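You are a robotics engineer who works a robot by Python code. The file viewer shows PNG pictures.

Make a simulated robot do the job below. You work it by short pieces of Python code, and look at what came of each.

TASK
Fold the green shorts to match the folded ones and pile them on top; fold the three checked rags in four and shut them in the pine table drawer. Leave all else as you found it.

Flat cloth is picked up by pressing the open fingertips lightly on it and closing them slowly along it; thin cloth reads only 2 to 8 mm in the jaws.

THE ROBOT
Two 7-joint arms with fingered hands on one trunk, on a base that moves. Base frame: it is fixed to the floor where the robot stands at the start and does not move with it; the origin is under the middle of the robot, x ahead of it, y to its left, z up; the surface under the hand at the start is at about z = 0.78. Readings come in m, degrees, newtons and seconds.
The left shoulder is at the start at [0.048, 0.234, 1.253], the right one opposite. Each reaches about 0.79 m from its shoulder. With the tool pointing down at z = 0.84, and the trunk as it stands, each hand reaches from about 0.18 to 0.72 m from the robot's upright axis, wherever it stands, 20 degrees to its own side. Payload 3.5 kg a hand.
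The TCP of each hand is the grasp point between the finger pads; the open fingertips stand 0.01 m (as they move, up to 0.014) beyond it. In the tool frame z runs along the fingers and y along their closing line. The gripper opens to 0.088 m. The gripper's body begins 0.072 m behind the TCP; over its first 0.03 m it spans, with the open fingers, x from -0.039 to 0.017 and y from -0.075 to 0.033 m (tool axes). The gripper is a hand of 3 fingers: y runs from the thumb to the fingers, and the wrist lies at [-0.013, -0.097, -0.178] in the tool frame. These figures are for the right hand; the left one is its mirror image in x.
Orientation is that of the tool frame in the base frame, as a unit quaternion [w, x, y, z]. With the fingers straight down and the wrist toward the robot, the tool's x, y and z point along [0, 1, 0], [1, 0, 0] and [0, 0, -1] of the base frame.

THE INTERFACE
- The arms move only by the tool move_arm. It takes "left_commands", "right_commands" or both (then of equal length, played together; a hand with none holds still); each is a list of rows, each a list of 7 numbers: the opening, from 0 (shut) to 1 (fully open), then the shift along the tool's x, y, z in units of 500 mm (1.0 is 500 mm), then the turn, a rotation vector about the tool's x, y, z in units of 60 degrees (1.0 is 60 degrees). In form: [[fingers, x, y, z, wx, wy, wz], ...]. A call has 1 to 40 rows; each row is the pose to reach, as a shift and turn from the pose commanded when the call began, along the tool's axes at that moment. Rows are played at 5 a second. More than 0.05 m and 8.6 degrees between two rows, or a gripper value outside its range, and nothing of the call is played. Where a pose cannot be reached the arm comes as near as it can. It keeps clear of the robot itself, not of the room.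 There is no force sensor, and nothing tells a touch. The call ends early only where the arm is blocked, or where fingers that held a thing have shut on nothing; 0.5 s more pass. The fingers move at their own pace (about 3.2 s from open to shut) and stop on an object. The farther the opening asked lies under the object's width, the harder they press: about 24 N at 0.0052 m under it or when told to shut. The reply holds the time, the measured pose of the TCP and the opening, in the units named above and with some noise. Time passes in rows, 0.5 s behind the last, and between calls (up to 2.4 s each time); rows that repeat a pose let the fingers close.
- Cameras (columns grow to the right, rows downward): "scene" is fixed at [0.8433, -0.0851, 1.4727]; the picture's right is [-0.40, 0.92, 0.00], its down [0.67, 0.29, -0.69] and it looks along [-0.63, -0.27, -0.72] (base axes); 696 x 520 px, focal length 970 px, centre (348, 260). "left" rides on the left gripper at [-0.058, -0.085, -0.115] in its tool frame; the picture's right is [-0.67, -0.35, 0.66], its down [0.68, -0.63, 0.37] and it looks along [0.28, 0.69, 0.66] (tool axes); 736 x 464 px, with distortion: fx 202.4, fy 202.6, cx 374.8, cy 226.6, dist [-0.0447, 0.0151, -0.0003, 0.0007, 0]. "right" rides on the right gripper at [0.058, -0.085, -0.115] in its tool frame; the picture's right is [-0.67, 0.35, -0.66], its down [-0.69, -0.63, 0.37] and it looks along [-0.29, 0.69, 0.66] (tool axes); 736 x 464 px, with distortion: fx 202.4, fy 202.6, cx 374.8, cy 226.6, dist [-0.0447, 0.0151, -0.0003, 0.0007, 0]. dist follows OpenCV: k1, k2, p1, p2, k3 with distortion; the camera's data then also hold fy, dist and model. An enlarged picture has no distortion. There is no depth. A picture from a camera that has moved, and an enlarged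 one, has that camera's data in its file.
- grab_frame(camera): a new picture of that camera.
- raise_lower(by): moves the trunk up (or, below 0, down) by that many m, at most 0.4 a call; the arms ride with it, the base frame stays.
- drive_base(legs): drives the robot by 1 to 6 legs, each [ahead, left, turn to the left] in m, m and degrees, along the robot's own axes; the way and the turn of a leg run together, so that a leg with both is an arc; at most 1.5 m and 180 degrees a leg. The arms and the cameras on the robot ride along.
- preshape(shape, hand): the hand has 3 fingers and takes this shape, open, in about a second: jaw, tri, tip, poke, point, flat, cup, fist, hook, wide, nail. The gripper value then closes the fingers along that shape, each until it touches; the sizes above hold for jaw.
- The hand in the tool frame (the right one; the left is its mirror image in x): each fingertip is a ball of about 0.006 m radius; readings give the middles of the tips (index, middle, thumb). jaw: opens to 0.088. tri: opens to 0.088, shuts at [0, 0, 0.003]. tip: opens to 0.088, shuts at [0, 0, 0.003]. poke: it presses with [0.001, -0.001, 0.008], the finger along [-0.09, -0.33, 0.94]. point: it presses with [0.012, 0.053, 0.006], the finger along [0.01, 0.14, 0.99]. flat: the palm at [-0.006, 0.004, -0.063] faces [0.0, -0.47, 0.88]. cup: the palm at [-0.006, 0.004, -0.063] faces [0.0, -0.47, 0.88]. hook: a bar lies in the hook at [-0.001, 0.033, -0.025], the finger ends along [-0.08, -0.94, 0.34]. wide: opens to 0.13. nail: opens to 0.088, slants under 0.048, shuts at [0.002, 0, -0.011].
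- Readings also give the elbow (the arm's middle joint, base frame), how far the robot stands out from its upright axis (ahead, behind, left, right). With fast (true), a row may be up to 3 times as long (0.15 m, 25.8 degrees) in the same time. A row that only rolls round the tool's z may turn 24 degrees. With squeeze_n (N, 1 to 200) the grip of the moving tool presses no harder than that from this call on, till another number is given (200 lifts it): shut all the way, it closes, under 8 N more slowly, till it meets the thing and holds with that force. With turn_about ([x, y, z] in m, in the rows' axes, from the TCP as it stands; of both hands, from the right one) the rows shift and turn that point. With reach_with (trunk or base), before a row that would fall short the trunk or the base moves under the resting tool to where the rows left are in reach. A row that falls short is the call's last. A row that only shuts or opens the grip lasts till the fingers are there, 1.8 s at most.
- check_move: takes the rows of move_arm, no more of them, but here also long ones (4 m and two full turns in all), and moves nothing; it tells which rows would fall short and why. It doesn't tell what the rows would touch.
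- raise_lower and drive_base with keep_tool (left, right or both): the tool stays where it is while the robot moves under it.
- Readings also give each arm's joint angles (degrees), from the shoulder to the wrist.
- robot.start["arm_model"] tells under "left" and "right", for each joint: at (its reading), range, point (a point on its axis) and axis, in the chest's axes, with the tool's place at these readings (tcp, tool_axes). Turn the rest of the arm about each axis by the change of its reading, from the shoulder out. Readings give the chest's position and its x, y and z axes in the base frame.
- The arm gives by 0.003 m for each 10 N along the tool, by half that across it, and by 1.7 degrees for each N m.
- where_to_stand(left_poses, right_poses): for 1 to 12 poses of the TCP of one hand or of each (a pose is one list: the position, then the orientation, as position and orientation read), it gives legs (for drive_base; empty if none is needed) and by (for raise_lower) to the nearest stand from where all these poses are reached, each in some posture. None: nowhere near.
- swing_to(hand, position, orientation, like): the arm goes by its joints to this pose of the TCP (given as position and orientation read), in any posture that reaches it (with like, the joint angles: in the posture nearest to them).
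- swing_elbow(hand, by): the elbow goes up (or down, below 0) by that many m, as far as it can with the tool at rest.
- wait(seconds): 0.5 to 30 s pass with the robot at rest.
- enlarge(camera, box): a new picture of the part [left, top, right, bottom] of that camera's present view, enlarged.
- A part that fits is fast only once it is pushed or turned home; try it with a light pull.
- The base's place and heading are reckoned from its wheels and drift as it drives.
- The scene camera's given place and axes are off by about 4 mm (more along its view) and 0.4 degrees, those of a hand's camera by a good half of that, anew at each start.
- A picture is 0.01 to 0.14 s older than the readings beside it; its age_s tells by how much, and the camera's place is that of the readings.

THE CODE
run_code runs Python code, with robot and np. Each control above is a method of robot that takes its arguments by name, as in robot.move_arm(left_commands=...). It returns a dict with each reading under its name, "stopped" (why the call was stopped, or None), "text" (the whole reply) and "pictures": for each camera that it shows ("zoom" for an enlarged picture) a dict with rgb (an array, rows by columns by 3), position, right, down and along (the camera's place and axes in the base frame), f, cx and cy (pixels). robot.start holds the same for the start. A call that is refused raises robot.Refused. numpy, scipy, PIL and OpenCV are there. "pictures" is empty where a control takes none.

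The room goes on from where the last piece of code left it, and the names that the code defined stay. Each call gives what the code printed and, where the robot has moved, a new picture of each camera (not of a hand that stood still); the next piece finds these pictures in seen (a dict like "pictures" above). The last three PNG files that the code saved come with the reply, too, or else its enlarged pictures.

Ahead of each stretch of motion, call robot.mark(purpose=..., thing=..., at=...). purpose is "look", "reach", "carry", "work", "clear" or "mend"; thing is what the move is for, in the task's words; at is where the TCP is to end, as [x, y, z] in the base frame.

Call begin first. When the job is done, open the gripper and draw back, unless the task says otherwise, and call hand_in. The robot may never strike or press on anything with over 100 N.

Request:
begin()

```text
The code runs in /workdir/runs/start0.
time_s: 0.0
left_position: [0.4653, -0.0475, 1.1322]
left_orientation: [-0.001, 0.708, 0.706, 0.002]
left_gripper_width: 0.0876
left_shape: jaw
left_fingertips: [[-0.0045, 0.0489, 0.0021], [0.0095, 0.0505, 0.0031], [-0.0003, -0.0498, 0.0006]]
left_joint angles: [92.6, 26.9, -64.1, 100.7, 98.0, -121.7, 128.7]
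left_elbow: [0.35, 0.25, 1.269]
right_position: [0.3519, -0.4367, 0.9406]
right_orientation: [-0.001, 0.707, 0.708, 0.0]
right_gripper_width: 0.0876
right_shape: jaw
right_fingertips: [[0.0053, 0.0491, 0.0017], [-0.0093, 0.0502, 0.0029], [-0.0003, -0.0506, 0.0007]]
right_joint angles: [-20.7, 104.2, -11.1, 122.6, 48.7, -30.3, 71.9]
right_elbow: [0.042, -0.536, 1.295]
trunk travel left (down, up): [-0.311, 0.144]
robot x, y, heading: [0.0041, 0.0029, -0.1]
stands out: [0.53, 0.23, 0.32, 0.61]
chest position: [-0.0106, -0.0022, 1.2356]
chest axes: [[0.9983, 0.0001, -0.0582], [0.0, 1.0, 0.0017], [0.0582, -0.0017, 0.9983]]
at 0 s; pictures: scene, right, left
```

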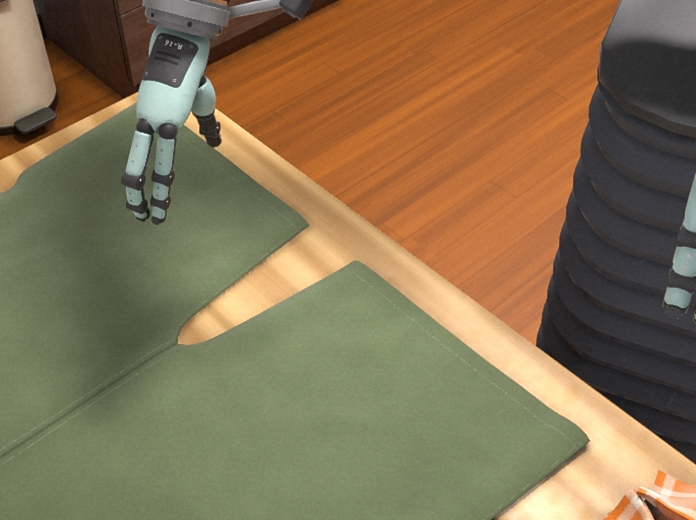

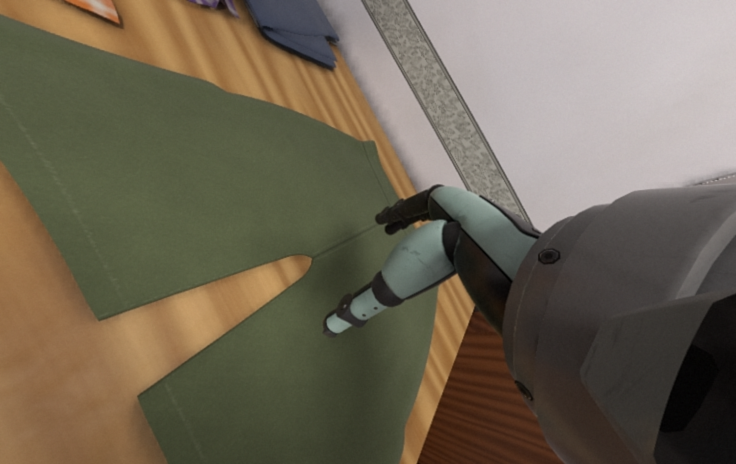

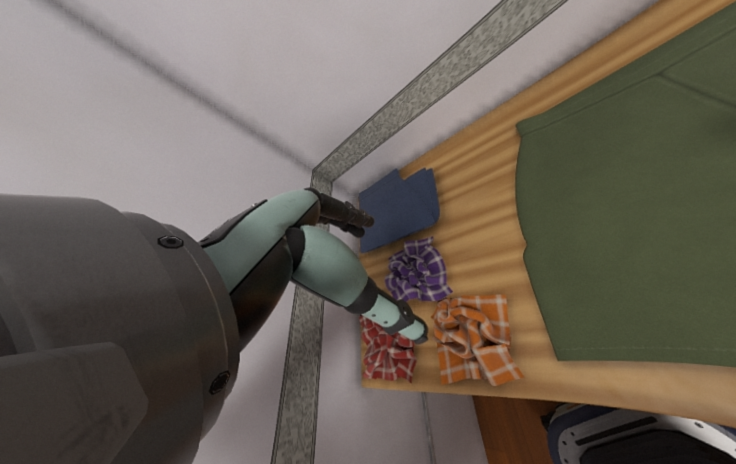

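```python
import numpy as np, cv2, json
from PIL import Image
S=robot.start
print(S.keys())
for k,v in S['pictures'].items():
    print(k,{a:(b if a!='rgb' else b.shape) for a,b in v.items()})
print(S['arm_model'])
z=robot.enlarge(camera='left',box=[340,150,560,400])
print(z['text']); print({a:(b if a!='rgb' else b.shape) for a,b in z['pictures']['zoom'].items()})
```

```text
dict_keys(['stopped', 'text', 'time_s', 'left_position', 'left_orientation', 'left_gripper_width', 'left_shape', 'left_fingertips', 'left_joint angles', 'left_elbow', 'right_position', 'right_orientation', 'right_gripper_width', 'right_shape', 'right_fingertips', 'right_joint angles', 'right_elbow', 'trunk travel left (down, up)', 'robot x, y, heading', 'stands out', 'chest position', 'chest axes', 'pictures', 'arm_model'])
scene {'position': array([ 0.8433, -0.0851,  1.4727]), 'right': array([-0.3977,  0.9175,  0.    ]), 'down': array([ 0.6651,  0.2883, -0.6889]), 'along': array([-0.6321, -0.274 , -0.7249]), 'f': 970.3, 'cx': 348.0, 'cy': 260.0, 'age_s': 0.105, 'rgb': (520, 696, 3)}
right {'position': array([ 0.2669, -0.3791,  1.0556]), 'right': array([ 0.3511, -0.6702,  0.6539]), 'down': array([-0.628 , -0.6865, -0.3665]), 'along': array([ 0.6945, -0.282 , -0.6619]), 'f': 202.4, 'cx': 374.8, 'cy': 226.6, 'fy': 202.6, 'dist': array([-0.0447,  0.0151, -0.0003,  0.0007,  0.    ]), 'model': 'radial', 'age_s': 0.027, 'rgb': (464, 736, 3)}
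left {'position': array([ 0.3797, -0.1067,  1.2461]), 'right': array([-0.3472, -0.6663, -0.66  ]), 'down': array([-0.628 ,  0.6878, -0.3639]), 'along': array([ 0.6964,  0.2881, -0.6572]), 'f': 202.4, 'cx': 374.8, 'cy': 226.6, 'fy': 202.6, 'dist': array([-0.0447,  0.0151, -0.0003,  0.0007,  0.    ]), 'model': 'radial', 'age_s': 0.042, 'rgb': (464, 736, 3)}
{'left': {'at': [92.56, 26.85, -64.07, 100.66, 97.97, -121.71, 128.74], 'range': [[-66.0, 170.0], [-23.0, 147.0], [-147.0, 147.0], [2.0, 144.0], [-164.0, 164.0], [-164.0, 164.0], [-172.0, 172.0]], 'point': [[0.0375, 0.1752, 0.0008], [0.0574, 0.2364, 0.0206], [0.1463, 0.2498, 0.029], [0.3577, 0.2526, 0.0534], [0.3814, 0.1612, 0.0701], [0.371, -0.0309, 0.098], [0.4068, -0.0309, 0.0563]], 'axis': [[0.0005, -0.9559, -0.2939], [-0.0465, -0.2936, 0.9548], [-0.9847, -0.1475, -0.0933], [0.1154, -0.1491, -0.9821], [0.0536, 0.9882, -0.1437], [-0.8377, 0.543, -0.0587], [-0.6503, 0.0, 0.7597]], 'slides': [False, False, False, False, False, False, False], 'tcp': [0.4787, -0.0436, -0.0734], 'tool_axes': [[0.0012, 1.0, 0.001], [0.9981, -0.0013, 0.0622], [0.0622, 0.001, -0.9981]]}, 'right': {'at': [-20.74, 104.23, -11.1, 122.6, 48.66, -30.35, 71.93], 'range': [[-66.0, 170.0], [-23.0, 147.0], [-147.0, 147.0], [2.0, 144.0], [-164.0, 164.0], [-164.0, 164.0], [-172.0, 172.0]], 'point': [[0.0375, -0.1709, 0.0014], [0.0304, -0.2379, 0.0027], [0.0287, -0.3253, 0.0254], [0.0493, -0.5336, 0.0636], [0.1286, -0.5231, 0.0106], [0.2698, -0.4458, -0.0983], [0.3055, -0.4459, -0.1402]], 'axis': [[-0.0007, -0.9548, 0.2972], [-0.9358, 0.1053, 0.3363], [-0.0189, -0.9679, 0.2506], [0.5255, 0.2036, 0.8261], [0.7267, 0.3974, -0.5603], [0.9517, -0.2665, 0.1527], [0.6476, -0.0008, -0.762]], 'slides': [False, False, False, False, False, False, False], 'tcp': [0.3769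, -0.4334, -0.2702], 'tool_axes': [[-0.0018, 1.0, -0.0025], [0.9983, 0.0019, 0.0586], [0.0586, -0.0024, -0.9983]]}}
1.79 times; it has an f, cx and cy of its own
{'position': array([ 0.3797, -0.1067,  1.2461]), 'right': array([-0.3472, -0.6663, -0.66  ]), 'down': array([-0.628 ,  0.6878, -0.3639]), 'along': array([ 0.6964,  0.2881, -0.6572]), 'f': 362.0, 'cx': 229.1, 'cy': 140.6, 'age_s': 0.042, 'rgb': (461, 736, 3)}
at 0 s; pictures: 002_zoom.png
```

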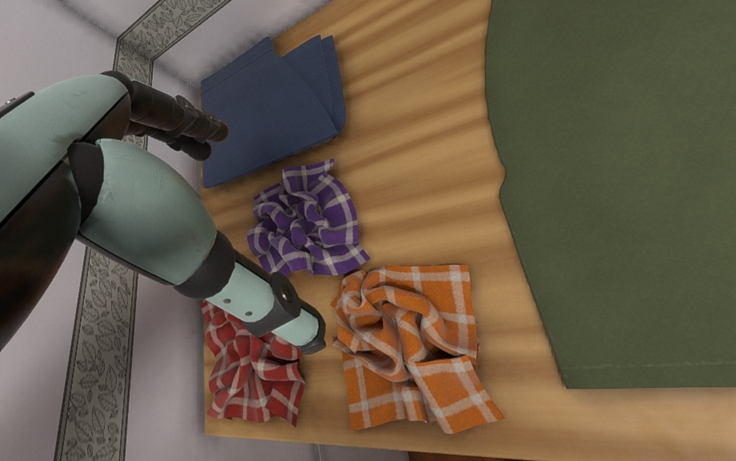

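```python
from scipy.spatial.transform import Rotation as Rot
def proj(p,P):
    P=np.asarray(P,float); d=P-p['position']
    x=d@p['right']; y=d@p['down']; z=d@p['along']
    z=np.where(z<1e-3,np.nan,z)
    x=x/z;y=y/z
    if 'dist' in p and p.get('dist') is not None:
        k1,k2,p1,p2,k3=p['dist']; r2=x*x+y*y
        rad=1+k1*r2+k2*r2*r2+k3*r2**3
        x,y=x*rad+2*p1*x*y+p2*(r2+2*x*x), y*rad+p1*(r2+2*y*y)+2*p2*x*y
    return np.stack([p['cx']+p['f']*x,p['cy']+p.get('fy',p['f'])*y],-1)
def ray(p,uv):
    uv=np.asarray(uv,float)
    if 'dist' in p and p.get('dist') is not None:
        K=np.array([[p['f'],0,p['cx']],[0,p.get('fy',p['f']),p['cy']],[0,0,1]])
        n=cv2.undistortPointsIter(uv.reshape(-1,1,2),K,np.array(p['dist'],float),None,None,(cv2.TERM_CRITERIA_COUNT|cv2.TERM_CRITERIA_EPS,100,1e-9)).reshape(uv.shape)
    else:
        n=(uv-[p['cx'],p['cy']])/p['f']
    d=n[...,0:1]*p['right']+n[...,1:2]*p['down']+p['along']
    return d/np.linalg.norm(d,axis=-1,keepdims=True)
def onz(p,uv,z=0.78):
    d=ray(p,uv); t=(z-p['position'][2])/d[...,2]
    return p['position']+d*t[...,None]
def tri(obs):
    A=np.zeros((3,3));b=np.zeros(3)
    for p,uv in obs:
        d=ray(p,uv);M=np.eye(3)-np.outer(d,d);A+=M;b+=M@p['position']
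    X=np.linalg.solve(A,b)
    return X,[float(np.linalg.norm(np.cross(X-p['position'],ray(p,uv)))) for p,uv in obs]
def topmap(p,xr,yr,z=0.78,res=0.002,grid=0.1,name=None):
    # picture: up=+x, left=+y
    xs=np.arange(xr[1],xr[0],-res); ys=np.arange(yr[1],yr[0],-res)
    X,Y=np.meshgrid(xs,ys,indexing='ij')
    uv=proj(p,np.stack([X,Y,np.full_like(X,z)],-1))
    uv=np.nan_to_num(uv,nan=-1e4).astype(np.float32)
    im=cv2.remap(np.ascontiguousarray(p['rgb']),uv[...,0],uv[...,1],cv2.INTER_CUBIC)
    if grid:
        ov=im.copy()
        for gx in np.arange(np.ceil(xr[0]/grid),np.floor(xr[1]/grid)+1)*grid:
            r=int(round((xr[1]-gx)/res)); cv2.line(ov,(0,r),(im.shape[1],r),(255,255,255),1)
        for gy in np.arange(np.ceil(yr[0]/grid),np.floor(yr[1]/grid)+1)*grid:
            c=int(round((yr[1]-gy)/res)); cv2.line(ov,(c,0),(c,im.shape[0]),(255,255,255),1)
        im=cv2.addWeighted(ov,0.3,im,0.7,0)
        for gx in np.arange(np.ceil(xr[0]/grid),np.floor(xr[1]/grid)+1)*grid:
            r=int(round((xr[1]-gx)/res)); cv2.putText(im,'%.2f'%gx,(2,r-2),cv2.FONT_HERSHEY_SIMPLEX,0.4,(255,255,0),1)
        for gy in np.arange(np.ceil(yr[0]/grid),np.floor(yr[1]/grid)+1)*grid:
            c=int(round((yr[1]-gy)/res)); cv2.putText(im,'%.2f'%gy,(c+2,12),cv2.FONT_HERSHEY_SIMPLEX,0.4,(0,255,255),1)
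    if name: Image.fromarray(im).save(name)
    return im
P0=S['pictures']
topmap(P0['left'],(0.1,1.1),(-0.8,1.0),name='a.png',res=0.0016)
topmap(P0['right'],(0.1,1.1),(-1.0,0.8),name='b.png',res=0.0016)
topmap(P0['scene'],(0.1,1.1),(-1.0,0.8),name='c.png',res=0.0016)
```

```text
at 0 s; pictures: a.png, b.png, c.png
```

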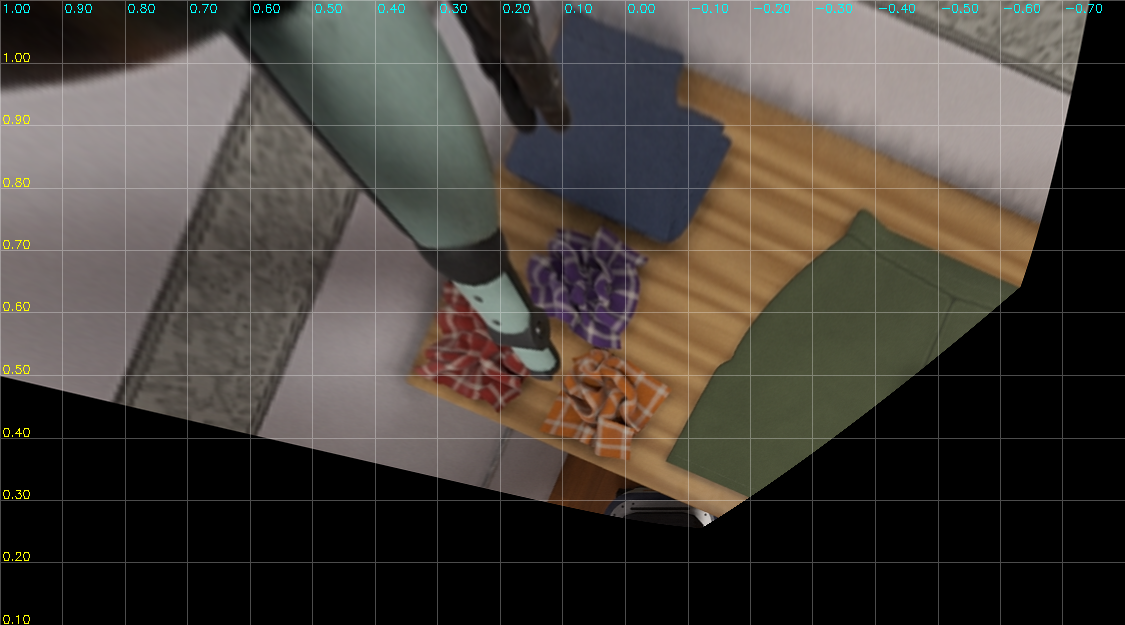

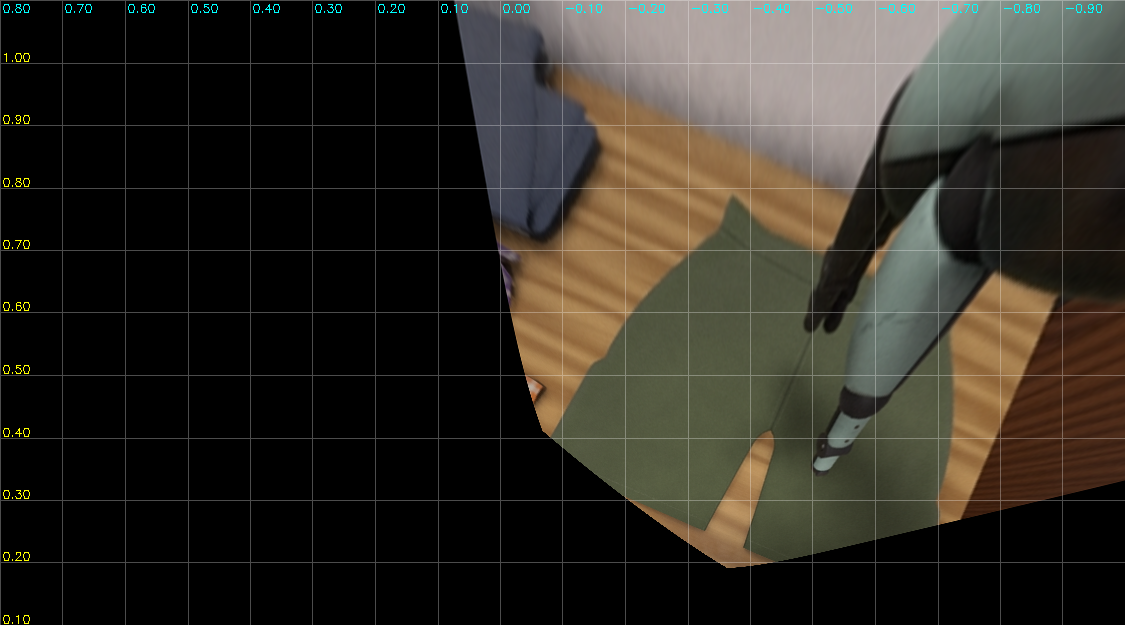

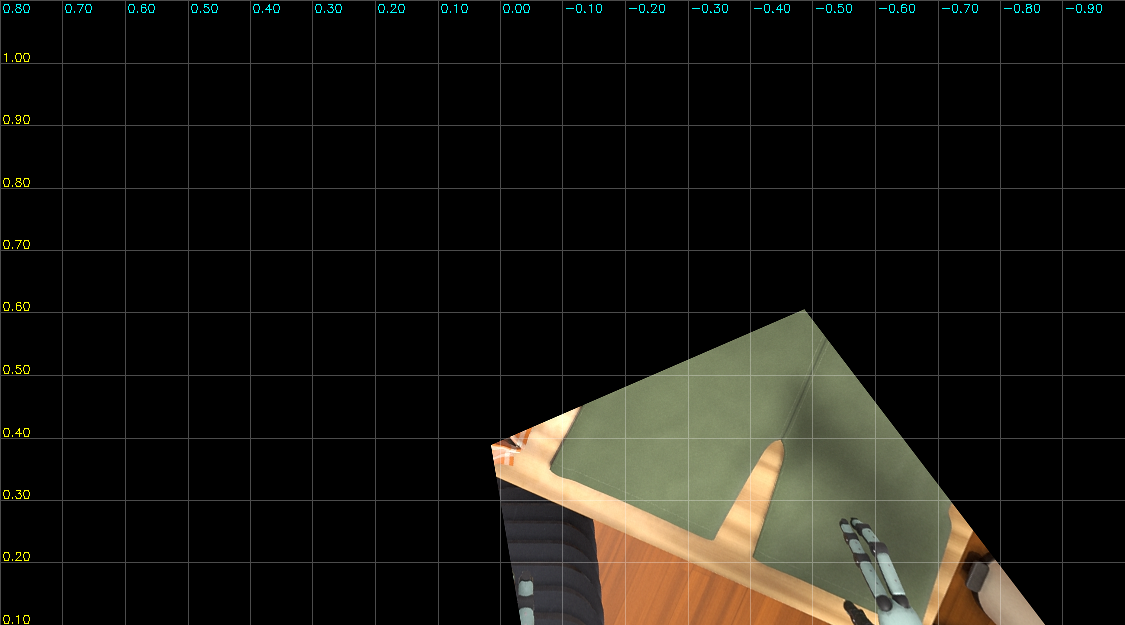

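```python
def zoom(cam,box,name=None):
    z=robot.enlarge(camera=cam,box=[int(b) for b in box])['pictures']['zoom']
    if name: Image.fromarray(z['rgb']).save(name)
    return z
print(tri([(P0['scene'],(179,343)),(P0['right'],(311,259))]))
print(tri([(P0['scene'],(356,261)),(P0['right'],(100,320))]))
print(tri([(P0['scene'],(309,225)),(P0['right'],(138,396))]))
print(tri([(P0['scene'],(590,440)),(P0['left'],(558,360))]))
z1=zoom('left',[345,155,455,260],'a.png')
z2=zoom('right',[230,0,360,85],'b.png')
z3=zoom('left',[500,0,736,200],'c.png')
```

```text
(array([ 0.40482493, -0.43441088,  0.79380343]), [0.0046966270583677725, 0.0046966270583677265])
(array([ 0.25348306, -0.33156272,  0.79906171]), [0.0008207206112535847, 0.000820720611253657])
(array([ 0.22954204, -0.39051613,  0.80281205]), [0.0023604027544160315, 0.002360402754416111])
(array([ 0.36422394, -0.07311507,  0.80209496]), [0.005500894385677392, 0.005500894385677381])
at 0 s; pictures: a.png, b.png, c.png
```

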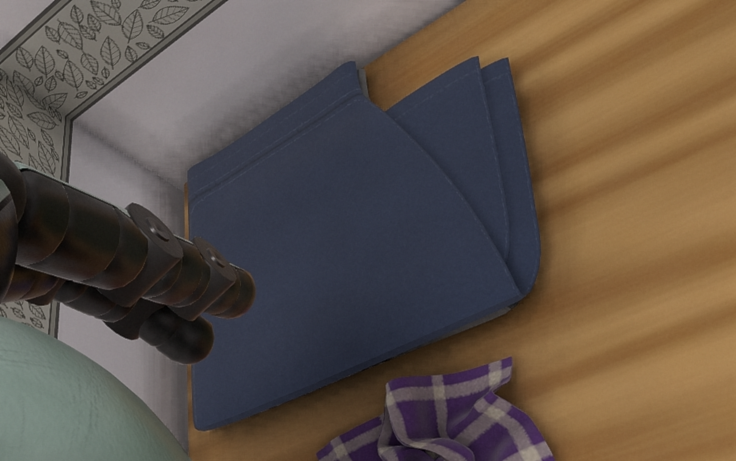

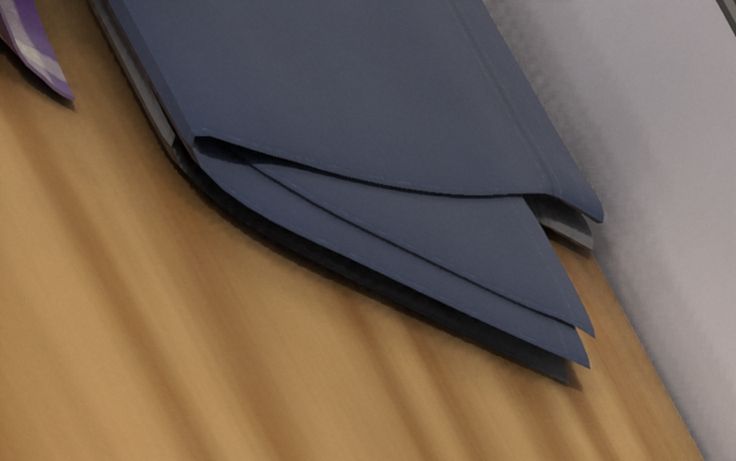

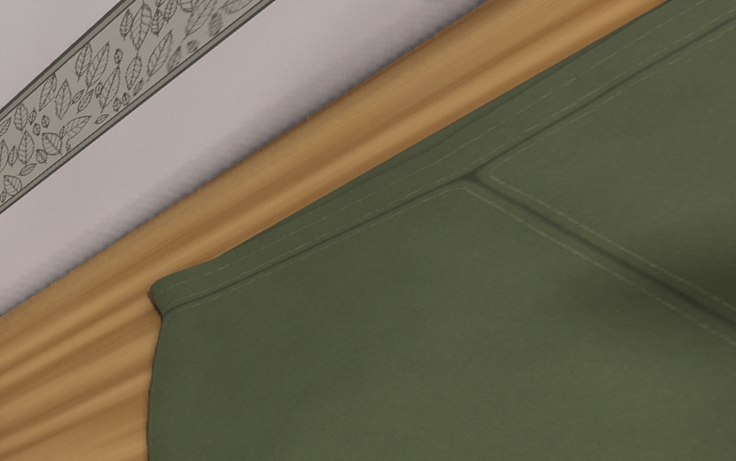

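```python
ZT=0.785
e=onz(P0['scene'],np.array([[195,110],[540,348],[696,463]]),ZT); print(e, np.degrees(np.arctan2(*(e[2]-e[0])[:2])))
e=onz(P0['left'],np.array([[363,388],[473,395],[550,401],[735,428]]),ZT); print(e, np.degrees(np.arctan2(*(e[0]-e[3])[:2])))
TH=np.radians(-23.4)
def setframe(th):
    global TH,RT
    TH=th; RT=np.array([[np.cos(TH),-np.sin(TH),0],[np.sin(TH),np.cos(TH),0],[0,0,1]])
setframe(TH)
def B(p): return np.asarray(p,float)@RT.T   # table -> base
def T(p): return np.asarray(p,float)@RT     # base -> table
def tmap(p,ur,vr,z=None,res=0.001,grid=0.05,name=None):
    z=ZT if z is None else z
    q=dict(p)
    for k in ('position','right','down','along'): q[k]=T(p[k])
    return topmap(q,ur,vr,z,res,grid,name)
def pt(p,uv,z=None): return T(onz(p,np.array(uv,float),ZT if z is None else z))
zl=zoom('left',[340,60,736,420]); zr=zoom('right',[0,0,520,464])
tmap(zl,(0.25,1.0),(-0.6,0.6),z=0.79,name='a.png')
tmap(zr,(0.25,1.0),(-0.6,0.6),z=0.79,name='b.png')
tmap(P0['scene'],(0.25,1.0),(-0.6,0.6),z=0.79,name='c.png')
```

```text
[[ 0.0957644  -0.60025393  0.785     ]
 [ 0.27517207 -0.14300752  0.785     ]
 [ 0.34033099  0.00620491  0.785     ]] 21.962736482569152
[[ 0.48291933  0.34185294  0.785     ]
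 [ 0.37447002  0.08675078  0.785     ]
 [ 0.32902464 -0.01715051  0.785     ]
 [ 0.27354956 -0.14765161  0.785     ]] 23.15725477807063
at 0 s; pictures: a.png, b.png, c.png
```

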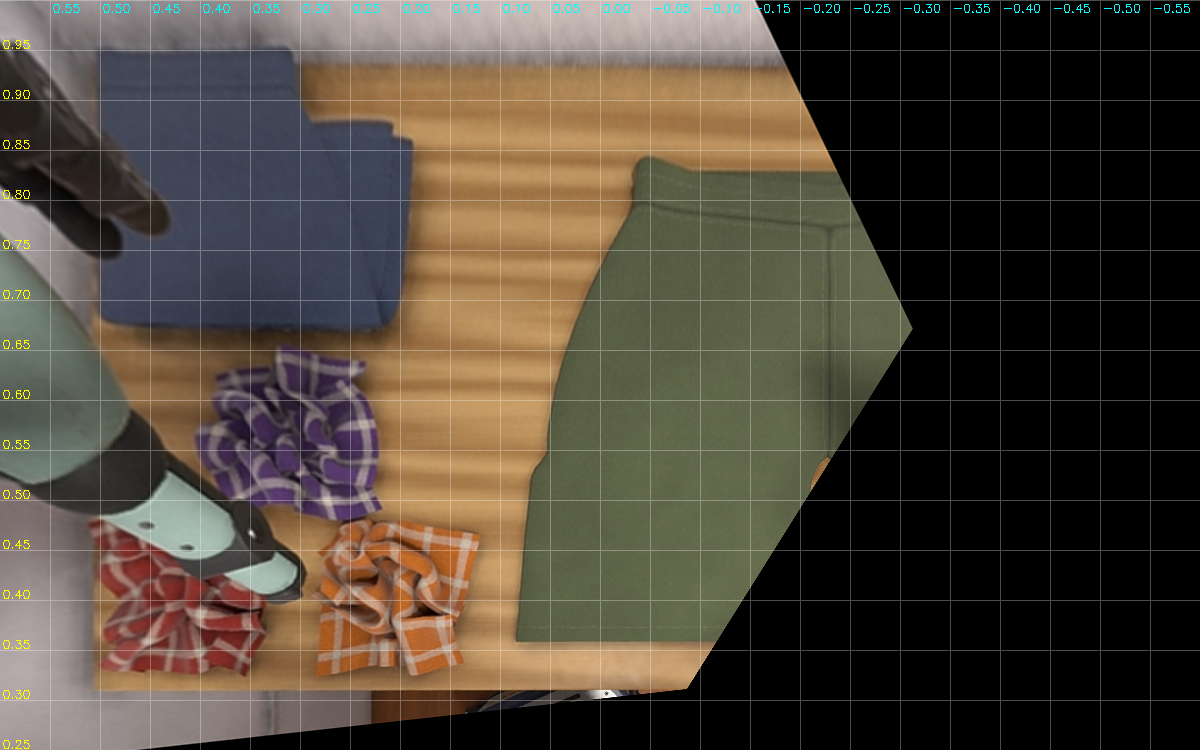

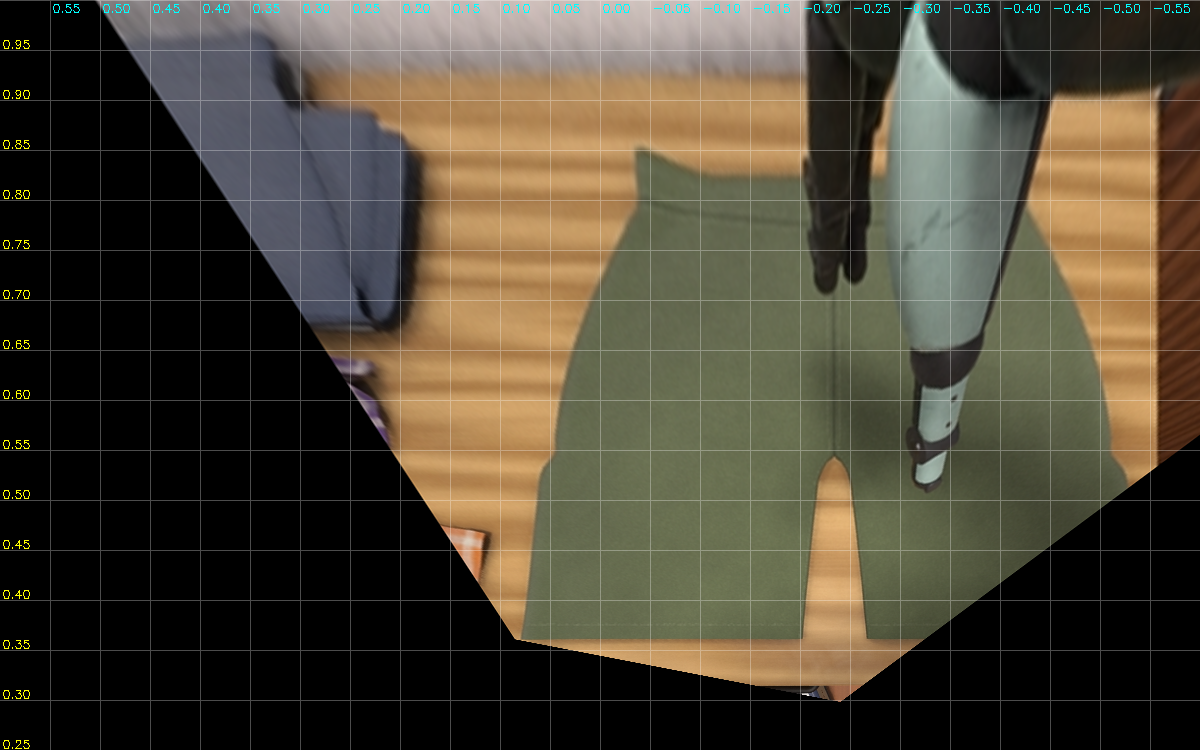

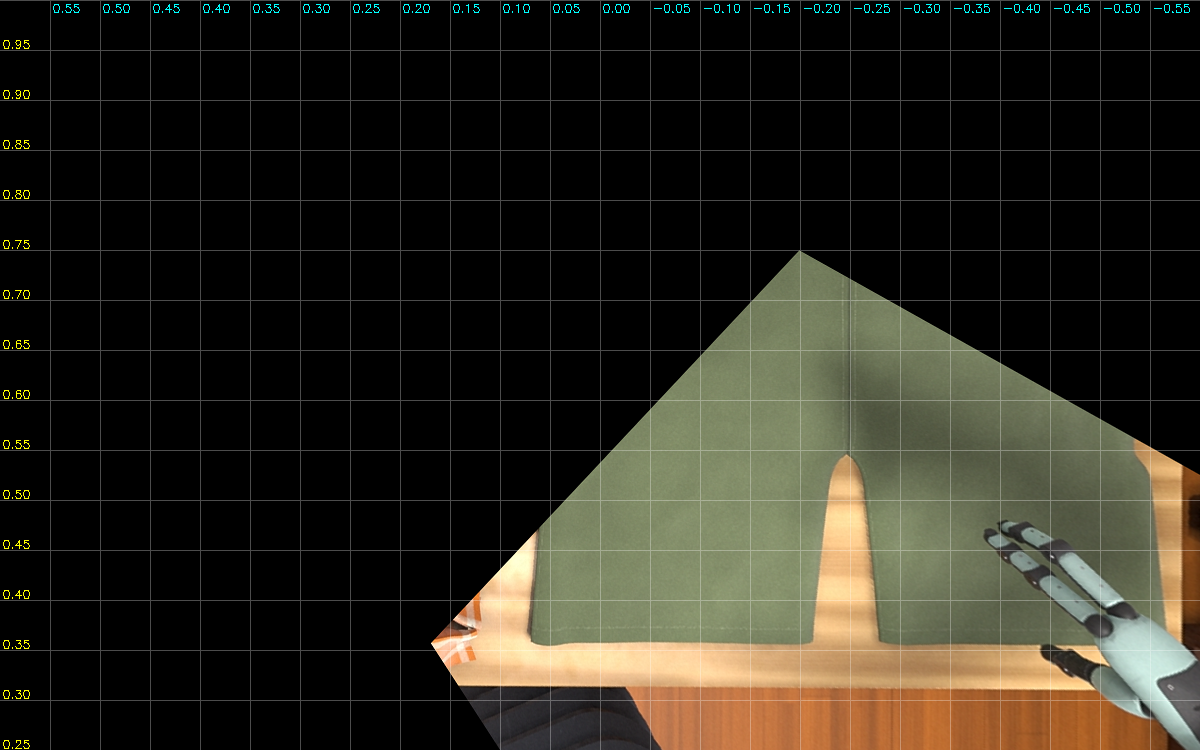

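```python
a=zoom('scene',[480,370,696,520]); b=zoom('scene',[160,200,380,370]); c=zoom('scene',[0,80,200,230]); d=zoom('right',[330,110,430,200])
def sheet(ims,name,cols=2):
    h=max(i.shape[0] for i in ims); w=max(i.shape[1] for i in ims)
    rows=(len(ims)+cols-1)//cols
    o=np.zeros((rows*h,cols*w,3),np.uint8)
    for k,i in enumerate(ims):
        r,c=divmod(k,cols); o[r*h:r*h+i.shape[0],c*w:c*w+i.shape[1]]=i
    Image.fromarray(o).save(name)
sheet([a['rgb'],b['rgb'],c['rgb'],d['rgb']],'a.png')
e=zoom('left',[400,370,736,464],'b.png')
for n,(ul,ur) in {'waist corner':((354,62),(603,220)),'leg1':((478,57),(595,337)),'leg2':((508,58),(589,368)),'foldcorner':((522,296),(195,140))}.items():
    X,r=tri([(z1,ul),(z2,ur)]); print(n,T(X).round(3),np.round(r,4))
print('floor/wall',pt(P0['left'],[(474,398),(487,462)],0.0))
print('wall corner',T(ray(P0['left'],(315,172))),T(P0['left']['position']))
```

```text
waist corner [0.933 0.3   0.802] [0.0016 0.0016]
leg1 [0.866 0.203 0.8  ] [0.0017 0.0017]
leg2 [0.853 0.184 0.796] [0.0014 0.0014]
foldcorner [0.67  0.214 0.8  ] [0.0024 0.0024]
floor/wall [[ 0.15883     0.52562666  0.        ]
 [-0.05472733  0.53678151  0.        ]]
wall corner [ 0.71549418  0.61263736 -0.33577306] [0.39084711 0.05287264 1.2461    ]
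at 0 s; pictures: a.png, b.png
```

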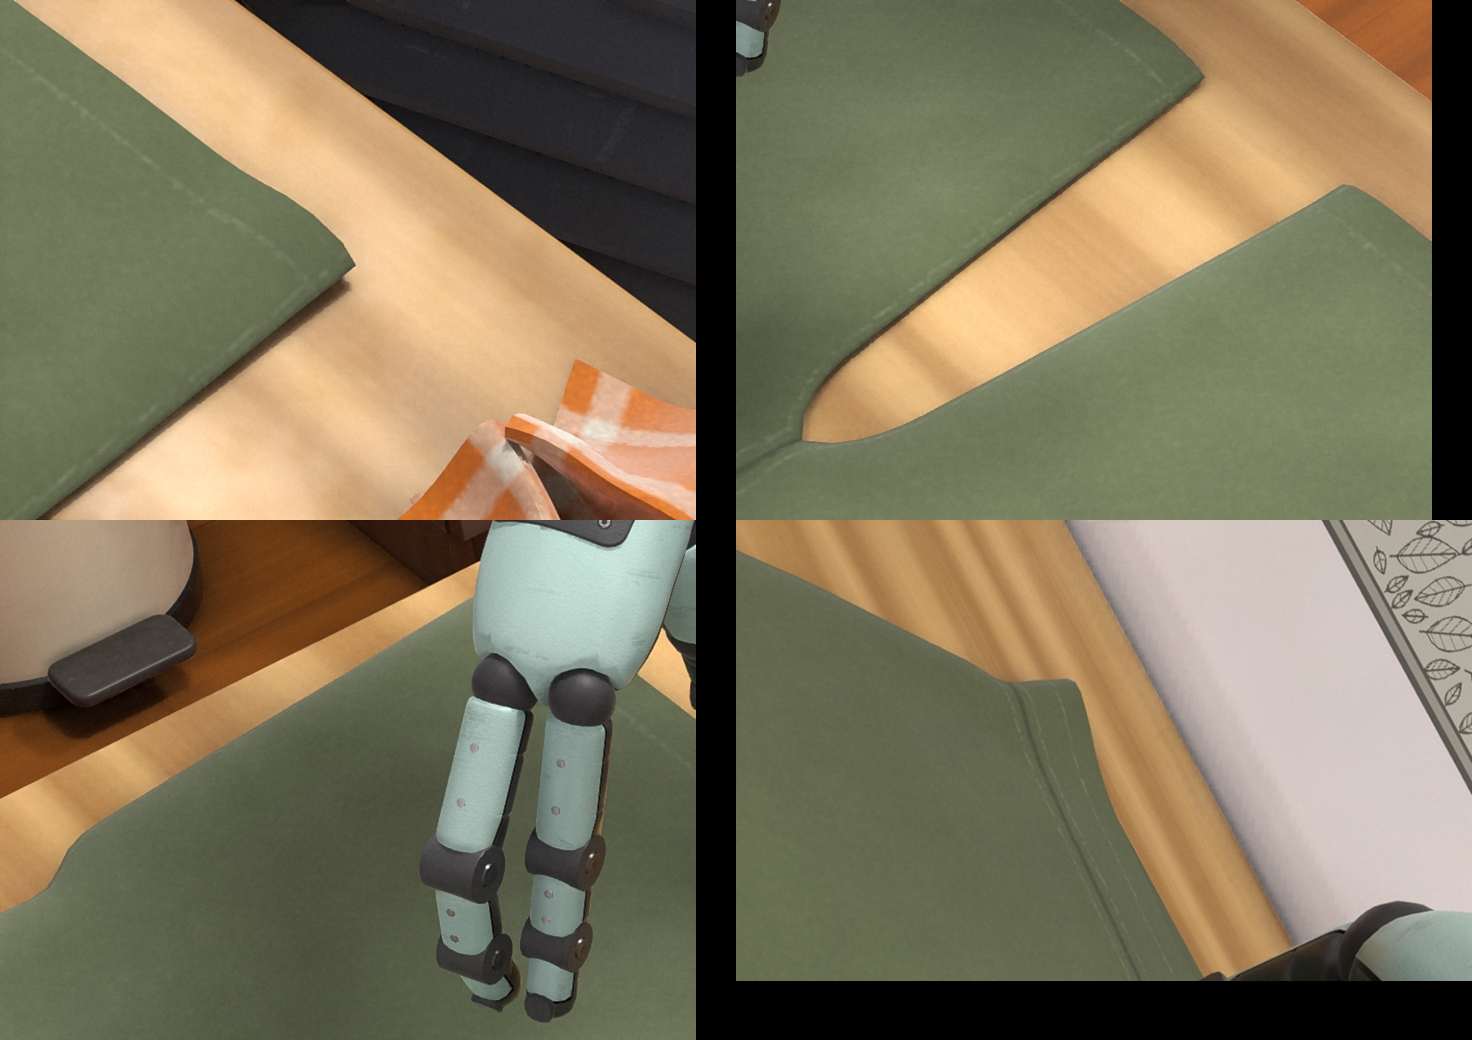

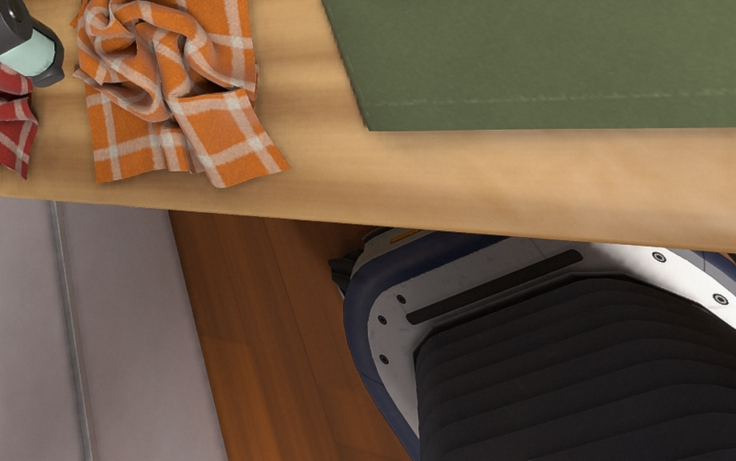

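```python
print('bin pedal',pt(P0['scene'],(35,122),0.02),'cabinet corner',pt(P0['scene'],(130,97),0.0),pt(P0['scene'],(335,0),0.0),pt(P0['scene'],(45,25),0.0))
def q2R(q): return Rot.from_quat([q[1],q[2],q[3],q[0]]).as_matrix()
def R2q(R):
    q=Rot.from_matrix(R).as_quat(); return [float(q[3]),float(q[0]),float(q[1]),float(q[2])]
RD=np.array([[0,1,0],[1,0,0],[0,0,-1.]])
def ori(yaw=0,pitch=0,roll=0):
    # table-frame tool orientation: fingers down, thumb->fingers line at yaw from +u; pitch>0: tips lean toward the fingers' side (+y tool); roll>0: tips lean to +x tool
    return Rot.from_euler('z',yaw,degrees=True).as_matrix()@RD@Rot.from_euler('x',-pitch,degrees=True).as_matrix()@Rot.from_euler('y',roll,degrees=True).as_matrix()
def pose(p,R): return [float(x) for x in B(p)]+R2q(RT@R)
def wts(L=None,Rr=None):
    kw={}
    if L: kw['left_poses']=[pose(*a) for a in L]
    if Rr: kw['right_poses']=[pose(*a) for a in Rr]
    r=robot.where_to_stand(**kw); return r
r=wts([((0.81,-0.05,0.795),ori(-30)),((0.81,-0.42,0.81),ori(-30))],[((0.38,0.06,0.795),ori(60)),((0.38,-0.53,0.81),ori(30))]); print(r)
r=wts([((0.38,0.06,0.795),ori(-60)),((0.38,-0.53,0.81),ori(-60))],[((0.81,-0.05,0.795),ori(30)),((0.81,-0.42,0.81),ori(30))]); print(r)
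print(robot.check_move(left_commands=[[1,0,0.4,0.6,0,0,0],[1,0,0.6,0.6,0,0,0],[1,0,0.8,0.6,0,0,0]]))
```

```text
bin pedal [ 0.09742409 -1.59317841  0.02      ] cabinet corner [-0.13686606 -1.54430537  0.        ] [-0.8124184  -1.52400356  0.        ] [-0.15188614 -1.97097988  0.        ]
{'stopped': None, 'text': 'legs: None\nby: None', 'legs': None, 'by': None, 'pictures': {}}
{'stopped': None, 'text': 'legs: None\nby: None', 'legs': None, 'by': None, 'pictures': {}}
{'stopped': None, 'text': 'left hand would fall short: row 1, 2, 3 (row 1: the arm is stretched; short by 0.055 m and 0.0 degrees; no clear posture reaches the last pose from here; it does with the base 0.2 m ahead and 0.0 to the left and the trunk moved by -0.15; with reach_with the robot looks for a place from which the rows are in reach)\nleft fingertips at the last pose, as now bent (base frame): [[0.914, -0.051, 0.833], [0.915, -0.037, 0.832], [0.815, -0.046, 0.834]]', 'left hand would fall short': 'row 1, 2, 3 (row 1: the arm is stretched; short by 0.055 m and 0.0 degrees; no clear posture reaches the last pose from here; it does with the base 0.2 m ahead and 0.0 to the left and the trunk moved by -0.15; with reach_with the robot looks for a place from which the rows are in reach)', 'left fingertips at the last pose, as now bent (base frame)': [[0.914, -0.051, 0.833], [0.915, -0.037, 0.832], [0.815, -0.046, 0.834]], 'pictures': {}}
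at 0 s; pictures: scene
```

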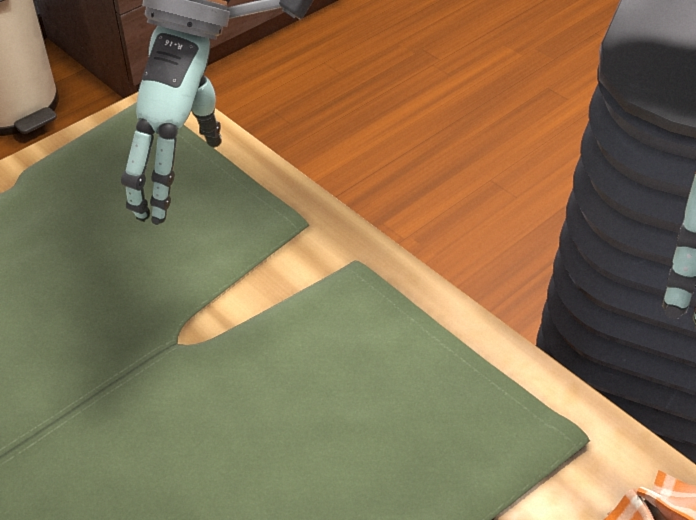

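```python
from scipy.optimize import least_squares
AM=S['arm_model']
def fk(hand,q,chest=None,full=False):
    m=AM[hand]; R=np.eye(3); t=np.zeros(3); pts=[]
    for i in range(7):
        a=np.array(m['axis'][i]); a=a/np.linalg.norm(a); p=np.array(m['point'][i])
        pts.append(R@p+t)
        Ri=Rot.from_rotvec(a*np.radians(q[i]-m['at'][i])).as_matrix()
        t=R@(p-Ri@p)+t; R=R@Ri
    P=R@np.array(m['tcp'])+t; Rt=R@np.array(m['tool_axes']).T
    pts=np.array(pts)
    if chest is not None:
        cp,cR=chest; P=cR@P+cp; Rt=cR@Rt; pts=pts@cR.T+cp
    return (P,Rt,pts) if full else (P,Rt)
def chest_of(r): return (np.array(r['chest position']),np.array(r['chest axes']).T)
ch0=chest_of(S)
for h in ('left','right'):
    P,R_,pts=fk(h,S[h+'_joint angles'],ch0,True); print(P.round(4),S[h+'_position']); print(pts.round(3))
    print(np.linalg.norm(pts[3]-pts[1]),np.linalg.norm(pts[5]-pts[3]))
for u in (0.7,0.75,0.8,0.85,0.9):
  for yaw in (0,-45,-90):
    r=robot.where_to_stand(left_poses=[[u,0.2,0.795]+R2q(ori(yaw))]); print(u,yaw,r['legs'],r['by'])
```

```text
[ 0.463  -0.0454  1.1345] [0.4653, -0.0475, 1.1322]
[[ 0.027  0.173  1.235]
 [ 0.048  0.234  1.253]
 [ 0.137  0.248  1.257]
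 [ 0.35   0.251  1.269]
 [ 0.374  0.159  1.284]
 [ 0.365 -0.033  1.312]
 [ 0.399 -0.033  1.268]]
0.30251855883909046 0.2872952843067949
[ 0.3501 -0.4348  0.9433] [0.3519, -0.4367, 0.9406]
[[ 0.027 -0.173  1.235]
 [ 0.02  -0.24   1.236]
 [ 0.02  -0.328  1.259]
 [ 0.042 -0.536  1.295]
 [ 0.118 -0.525  1.238]
 [ 0.253 -0.448  1.121]
 [ 0.286 -0.448  1.077]]
0.302497644813132 0.2872980941988687
0.7 0 [] -0.3
0.7 -45 [] -0.3
0.7 -90 [[0.075, 0.0, 0.0]] -0.3
0.75 0 [[0.075, 0.0, 0.0]] -0.2
0.75 -45 [[0.075, 0.0, 0.0]] -0.3
0.75 -90 [[0.15, 0.0, 0.0], [0.0, 0.0, -15.0]] -0.2
0.8 0 [[0.075, 0.0, 0.0]] -0.3
0.8 -45 [[0.15, 0.075, 0.0]] -0.2
0.8 -90 [[0.15, 0.0, 0.0], [0.0, 0.0, -30.0]] -0.2
0.85 0 [[0.075, 0.0, 0.0], [0.0, 0.0, -15.0]] -0.3
0.85 -45 [[0.15, 0.0, 0.0], [0.0, 0.0, -15.0]] -0.2
0.85 -90 [[0.15, 0.15, 0.0], [0.0, 0.0, -30.0]] -0.3
0.9 0 [[0.15, 0.0, 0.0], [0.0, 0.0, -15.0]] -0.2
0.9 -45 [[0.15, 0.15, 0.0], [0.0, 0.0, -15.0]] -0.3
0.9 -90 [[0.225, 0.15, 0.0], [0.0, 0.0, -30.0]] -0.2
at 0 s; pictures: scene
```

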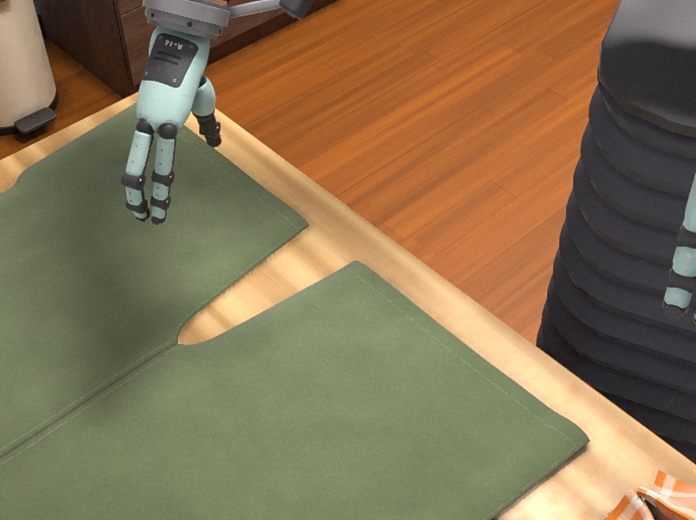

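```python
for nm,uv in {'wheel':(333,262),'wheel2':(372,230),'blue left':(345,310),'blue left2':(415,455),'blue fl':(385,255),'blue front':(490,236),'bell FL':(415,360),'bell F':(575,280),'bell L':(420,455),'bell R':(735,330),'bolt':(659,257),'blue R':(725,258)}.items():
    print(nm,[onz(e,np.array(uv,float),z).round(3).tolist() for z in (0.05,0.2,0.3,0.4)])
# trunk silhouette from the scene camera: distance of silhouette rays from the upright axis
for uv in [(537,345),(555,260),(580,150),(598,80),(605,30),(620,0)]:
    d=ray(P0['scene'],np.array(uv,float)); o=P0['scene']['position']; t=-(o[:2]@d[:2])/(d[:2]@d[:2]); print(uv,(o+t*d).round(3))
f=zoom('scene',[450,0,696,440]); g=zoom('left',[520,370,736,464])
sheet([f['rgb'],g['rgb']],'a.png')
```

```text
wheel [[0.22, 0.188, 0.05], [0.24, 0.151, 0.2], [0.253, 0.126, 0.3], [0.267, 0.102, 0.4]]
wheel2 [[0.234, 0.104, 0.05], [0.252, 0.078, 0.2], [0.264, 0.06, 0.3], [0.277, 0.042, 0.4]]
blue left [[0.171, 0.218, 0.05], [0.197, 0.177, 0.2], [0.214, 0.15, 0.3], [0.232, 0.123, 0.4]]
blue left2 [[0.032, 0.255, 0.05], [0.076, 0.21, 0.2], [0.105, 0.179, 0.3], [0.134, 0.149, 0.4]]
blue fl [[0.205, 0.113, 0.05], [0.227, 0.085, 0.2], [0.242, 0.067, 0.3], [0.256, 0.049, 0.4]]
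blue front [[0.183, -0.026, 0.05], [0.207, -0.036, 0.2], [0.224, -0.043, 0.3], [0.24, -0.049, 0.4]]
bell FL [[0.105, 0.174, 0.05], [0.14, 0.139, 0.2], [0.163, 0.115, 0.3], [0.185, 0.092, 0.4]]
bell F [[0.122, -0.068, 0.05], [0.154, -0.073, 0.2], [0.176, -0.076, 0.3], [0.197, -0.079, 0.4]]
bell L [[0.031, 0.249, 0.05], [0.075, 0.204, 0.2], [0.104, 0.175, 0.3], [0.133, 0.145, 0.4]]
bell R [[0.05, -0.158, 0.05], [0.092, -0.152, 0.2], [0.119, -0.147, 0.3], [0.147, -0.143, 0.4]]
bolt [[0.116, -0.162, 0.05], [0.149, -0.155, 0.2], [0.171, -0.15, 0.3], [0.193, -0.146, 0.4]]
blue R [[0.099, -0.212, 0.05], [0.134, -0.199, 0.2], [0.158, -0.19, 0.3], [0.181, -0.181, 0.4]]
(537, 345) [ 0.019 -0.174  0.478]
(555, 260) [ 0.019 -0.175  0.639]
(580, 150) [ 0.019 -0.175  0.808]
(598, 80) [ 0.018 -0.173  0.899]
(605, 30) [ 0.02  -0.177  0.956]
(620, 0) [ 0.017 -0.169  0.989]
at 0 s; pictures: a.png
```

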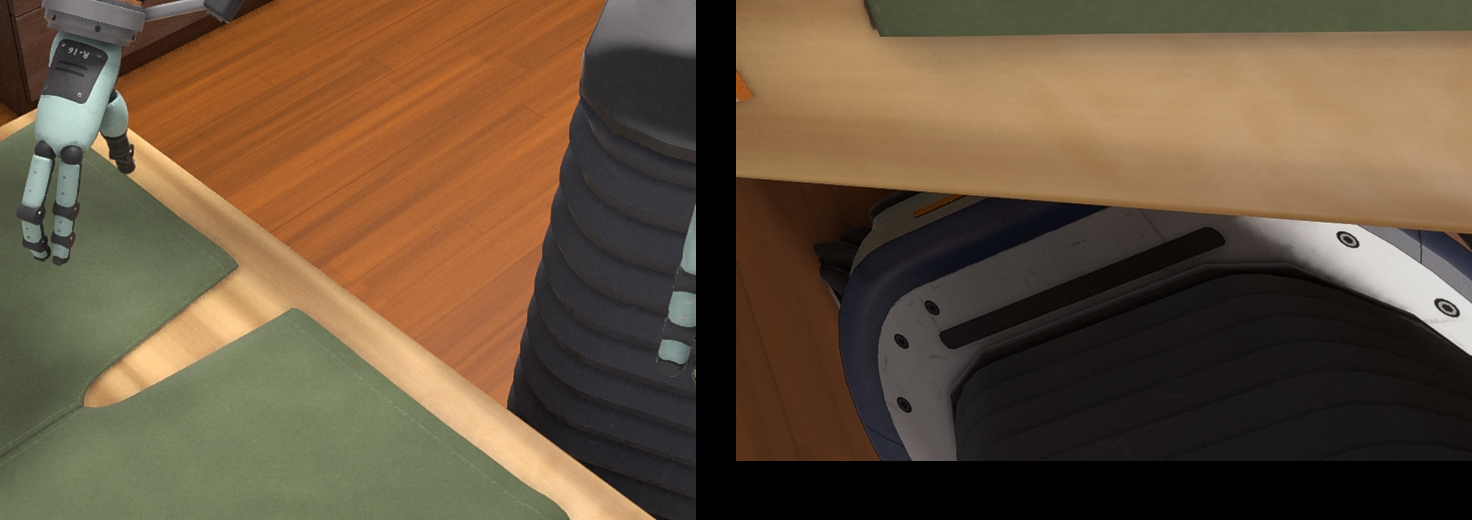

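```python
from scipy.interpolate import PchipInterpolator
from scipy.spatial.transform import Slerp
ST={'last':S,'cmd':{},'g':{'left':1.0,'right':1.0}}
def meas(h,r=None):
    r=r or ST['last']; return T(r[h+'_position']), RT.T@q2R(r[h+'_orientation'])
def sync(r,hands=('left','right')):
    ST['last']=r
    for h in hands: ST['cmd'][h]=meas(h,r)
sync(S)
def basepose(r=None):
    x,y,a=(r or ST['last'])['robot x, y, heading']; p=T([x,y,0]); return np.array([p[0],p[1],a-np.degrees(TH)])
def rep(r=None):
    r=r or ST['last']
    print('t',r['time_s'],'stopped',r['stopped'],'base',basepose(r).round(3),'trunk',r['trunk travel left (down, up)'],'out',r['stands out'])
    for h in ('left','right'):
        p,R_=meas(h,r); c=ST['cmd'][h]
        print(' ',h,p.round(4),'err mm',((p-c[0])*1000).round(1),'deg %.1f'%np.degrees(Rot.from_matrix(c[1].T@R_).magnitude()),'w',r[h+'_gripper_width'],'elbow',T(r[h+'_elbow']).round(3),'q',r[h+'_joint angles'])
    ex=[l for l in r['text'].split('\n') if not any(l.startswith(k) for k in ('time_s','left_','right_','trunk travel','robot x','stands out','chest '))]
    if ex: print('  ',ex)
def legto(frm,to):
    a=np.radians(frm[2]); d=np.array(to[:2])-frm[:2]; d=np.array([np.cos(a)*d[0]+np.sin(a)*d[1],-np.sin(a)*d[0]+np.cos(a)*d[1]])
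    th=np.radians(to[2]-frm[2])
    if abs(th)>1e-4:
        V=np.array([[np.sin(th),-(1-np.cos(th))],[1-np.cos(th),np.sin(th)]])/th; d=np.linalg.solve(V,d)
    return [float(d[0]),float(d[1]),float(np.degrees(th))]
def drive(*tos,**kw):
    frm=basepose(); legs=[]
    for to in tos: legs.append(legto(frm,to)); frm=np.array(to,float)
    r=robot.drive_base(legs=legs,**kw); sync(r); rep(r); return r
def trunk(by,**kw):
    r=robot.raise_lower(by=by,**kw); sync(r); rep(r); return r
def mark(purpose,thing,p): robot.mark(purpose=purpose,thing=thing,at=[float(x) for x in B(p)])
def ride(h,to):
    b=basepose(); p=ST['cmd'][h][0]; Rz=Rot.from_euler('z',to[2]-b[2],degrees=True).as_matrix()
    return Rz@(p-[b[0],b[1],0])+[to[0],to[1],0]
def plan(W,step=0.04,astep=7.0,ease=True,n=None,hold=0):
    # W: hand -> list of (p,R,g) waypoints (None keeps the last); smooth path through them
    hands=list(W); K=len(W[hands[0]]); full={}
    for h in hands:
        cur=[(ST['cmd'][h][0],ST['cmd'][h][1],ST['g'][h])]
        for w in W[h]:
            w=tuple(w)+(None,)*(3-len(w)) if w is not None else (None,)*3
            cur.append((cur[-1][0] if w[0] is None else np.array(w[0],float),cur[-1][1] if w[1] is None else w[1],cur[-1][2] if w[2] is None else w[2]))
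        full[h]=cur
    steps=np.broadcast_to(step,(K,))
    c=[max(max(np.linalg.norm(full[h][k+1][0]-full[h][k][0])/steps[k],np.degrees(Rot.from_matrix(full[h][k][1].T@full[h][k+1][1]).magnitude())/astep,abs(full[h][k+1][2]-full[h][k][2])/0.12,0.3) for h in hands) for k in range(K)]
    s=np.concatenate([[0],np.cumsum(c)]); N=n or int(np.ceil(s[-1]+(1.5 if ease else 0)))
    while True:
        if ease and N>=4:
            v=np.ones(N); v[0]=0.5; v[-1]=0.35; v[-2]=0.75
        else: v=np.ones(N)
        ts=np.clip(np.cumsum(v)/v.sum()*s[-1],0,s[-1]); out={}; ok=True
        for h in hands:
            P=PchipInterpolator(s,np.array([w[0] for w in full[h]]))(ts)
            Rs=Slerp(s,Rot.from_matrix(np.array([w[1] for w in full[h]])))(ts).as_matrix()
            G=np.interp(ts,s,[w[2] for w in full[h]])
            out[h]=[(P[i],Rs[i],float(G[i])) for i in range(N)]+[(P[-1],Rs[-1],float(G[-1]))]*hold
            seq=[full[h][0]]+out[h]
            for a,b in zip(seq,seq[1:]):
                if np.linalg.norm(a[0]-b[0])>0.0485 or np.degrees(Rot.from_matrix(a[1].T@b[1]).magnitude())>8.4: ok=False
        if ok: return out
        N+=1
def rows(h,seq):
    p0,R0=ST['cmd'][h]
    return [[float(np.clip(g,0,1))]+[float(x) for x in R0.T@(p-p0)/0.5]+[float(x) for x in np.degrees(Rot.from_matrix(R0.T@R_).as_rotvec())/60] for p,R_,g in seq]
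def check(pl,**kw):
    idx=None; n=len(next(iter(pl.values())))
    if n>40: idx=np.unique(np.linspace(0,n-1,40).round().astype(int))
    r=robot.check_move(**{h+'_commands':rows(h,[s[i] for i in idx] if idx is not None else s) for h,s in pl.items()},**kw)
    t='\n'.join(l for l in r['text'].split('\n') if 'fingertips' not in l); print(n,'rows:',t); return 'would fall short: row' not in r['text']
def play(pl,quiet=False,**kw):
    n=len(next(iter(pl.values())))
    for a in range(0,n,40):
        r=robot.move_arm(**{h+'_commands':rows(h,s[a:a+40]) for h,s in pl.items()},**kw); ST['last']=r
        for h,s in pl.items():
            w=s[a:a+40][-1]; ST['cmd'][h]=(w[0],w[1]); ST['g'][h]=w[2]
        if r['stopped'] or 'short' in r['text']:
            print('!!',r['text']); rep(r); sync(r,list(pl)); return r
    if not quiet: rep(r)
    return r
to=(0.02,0.08,-30)
mark('reach','green shorts',ride('left',to))
r=drive(to)
```

```text
t 3.0 stopped None base [ 1.40e-02  7.70e-02 -2.85e+01] trunk [-0.311, 0.144] out [0.53, 0.26, 0.32, 0.61]
  left [ 0.4028 -0.1883  1.1323] err mm [0. 0. 0.] deg 0.0 w 0.0876 elbow [0.443 0.129 1.269] q [92.6, 26.8, -64.1, 100.5, 98.0, -121.7, 128.7]
  right [ 0.1176 -0.4759  0.9404] err mm [0. 0. 0.] deg 0.0 w 0.0876 elbow [-0.202 -0.415  1.295] q [-20.5, 104.2, -11.3, 122.6, 48.9, -30.4, 71.7]
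at 3 s; pictures: scene, right, left
```

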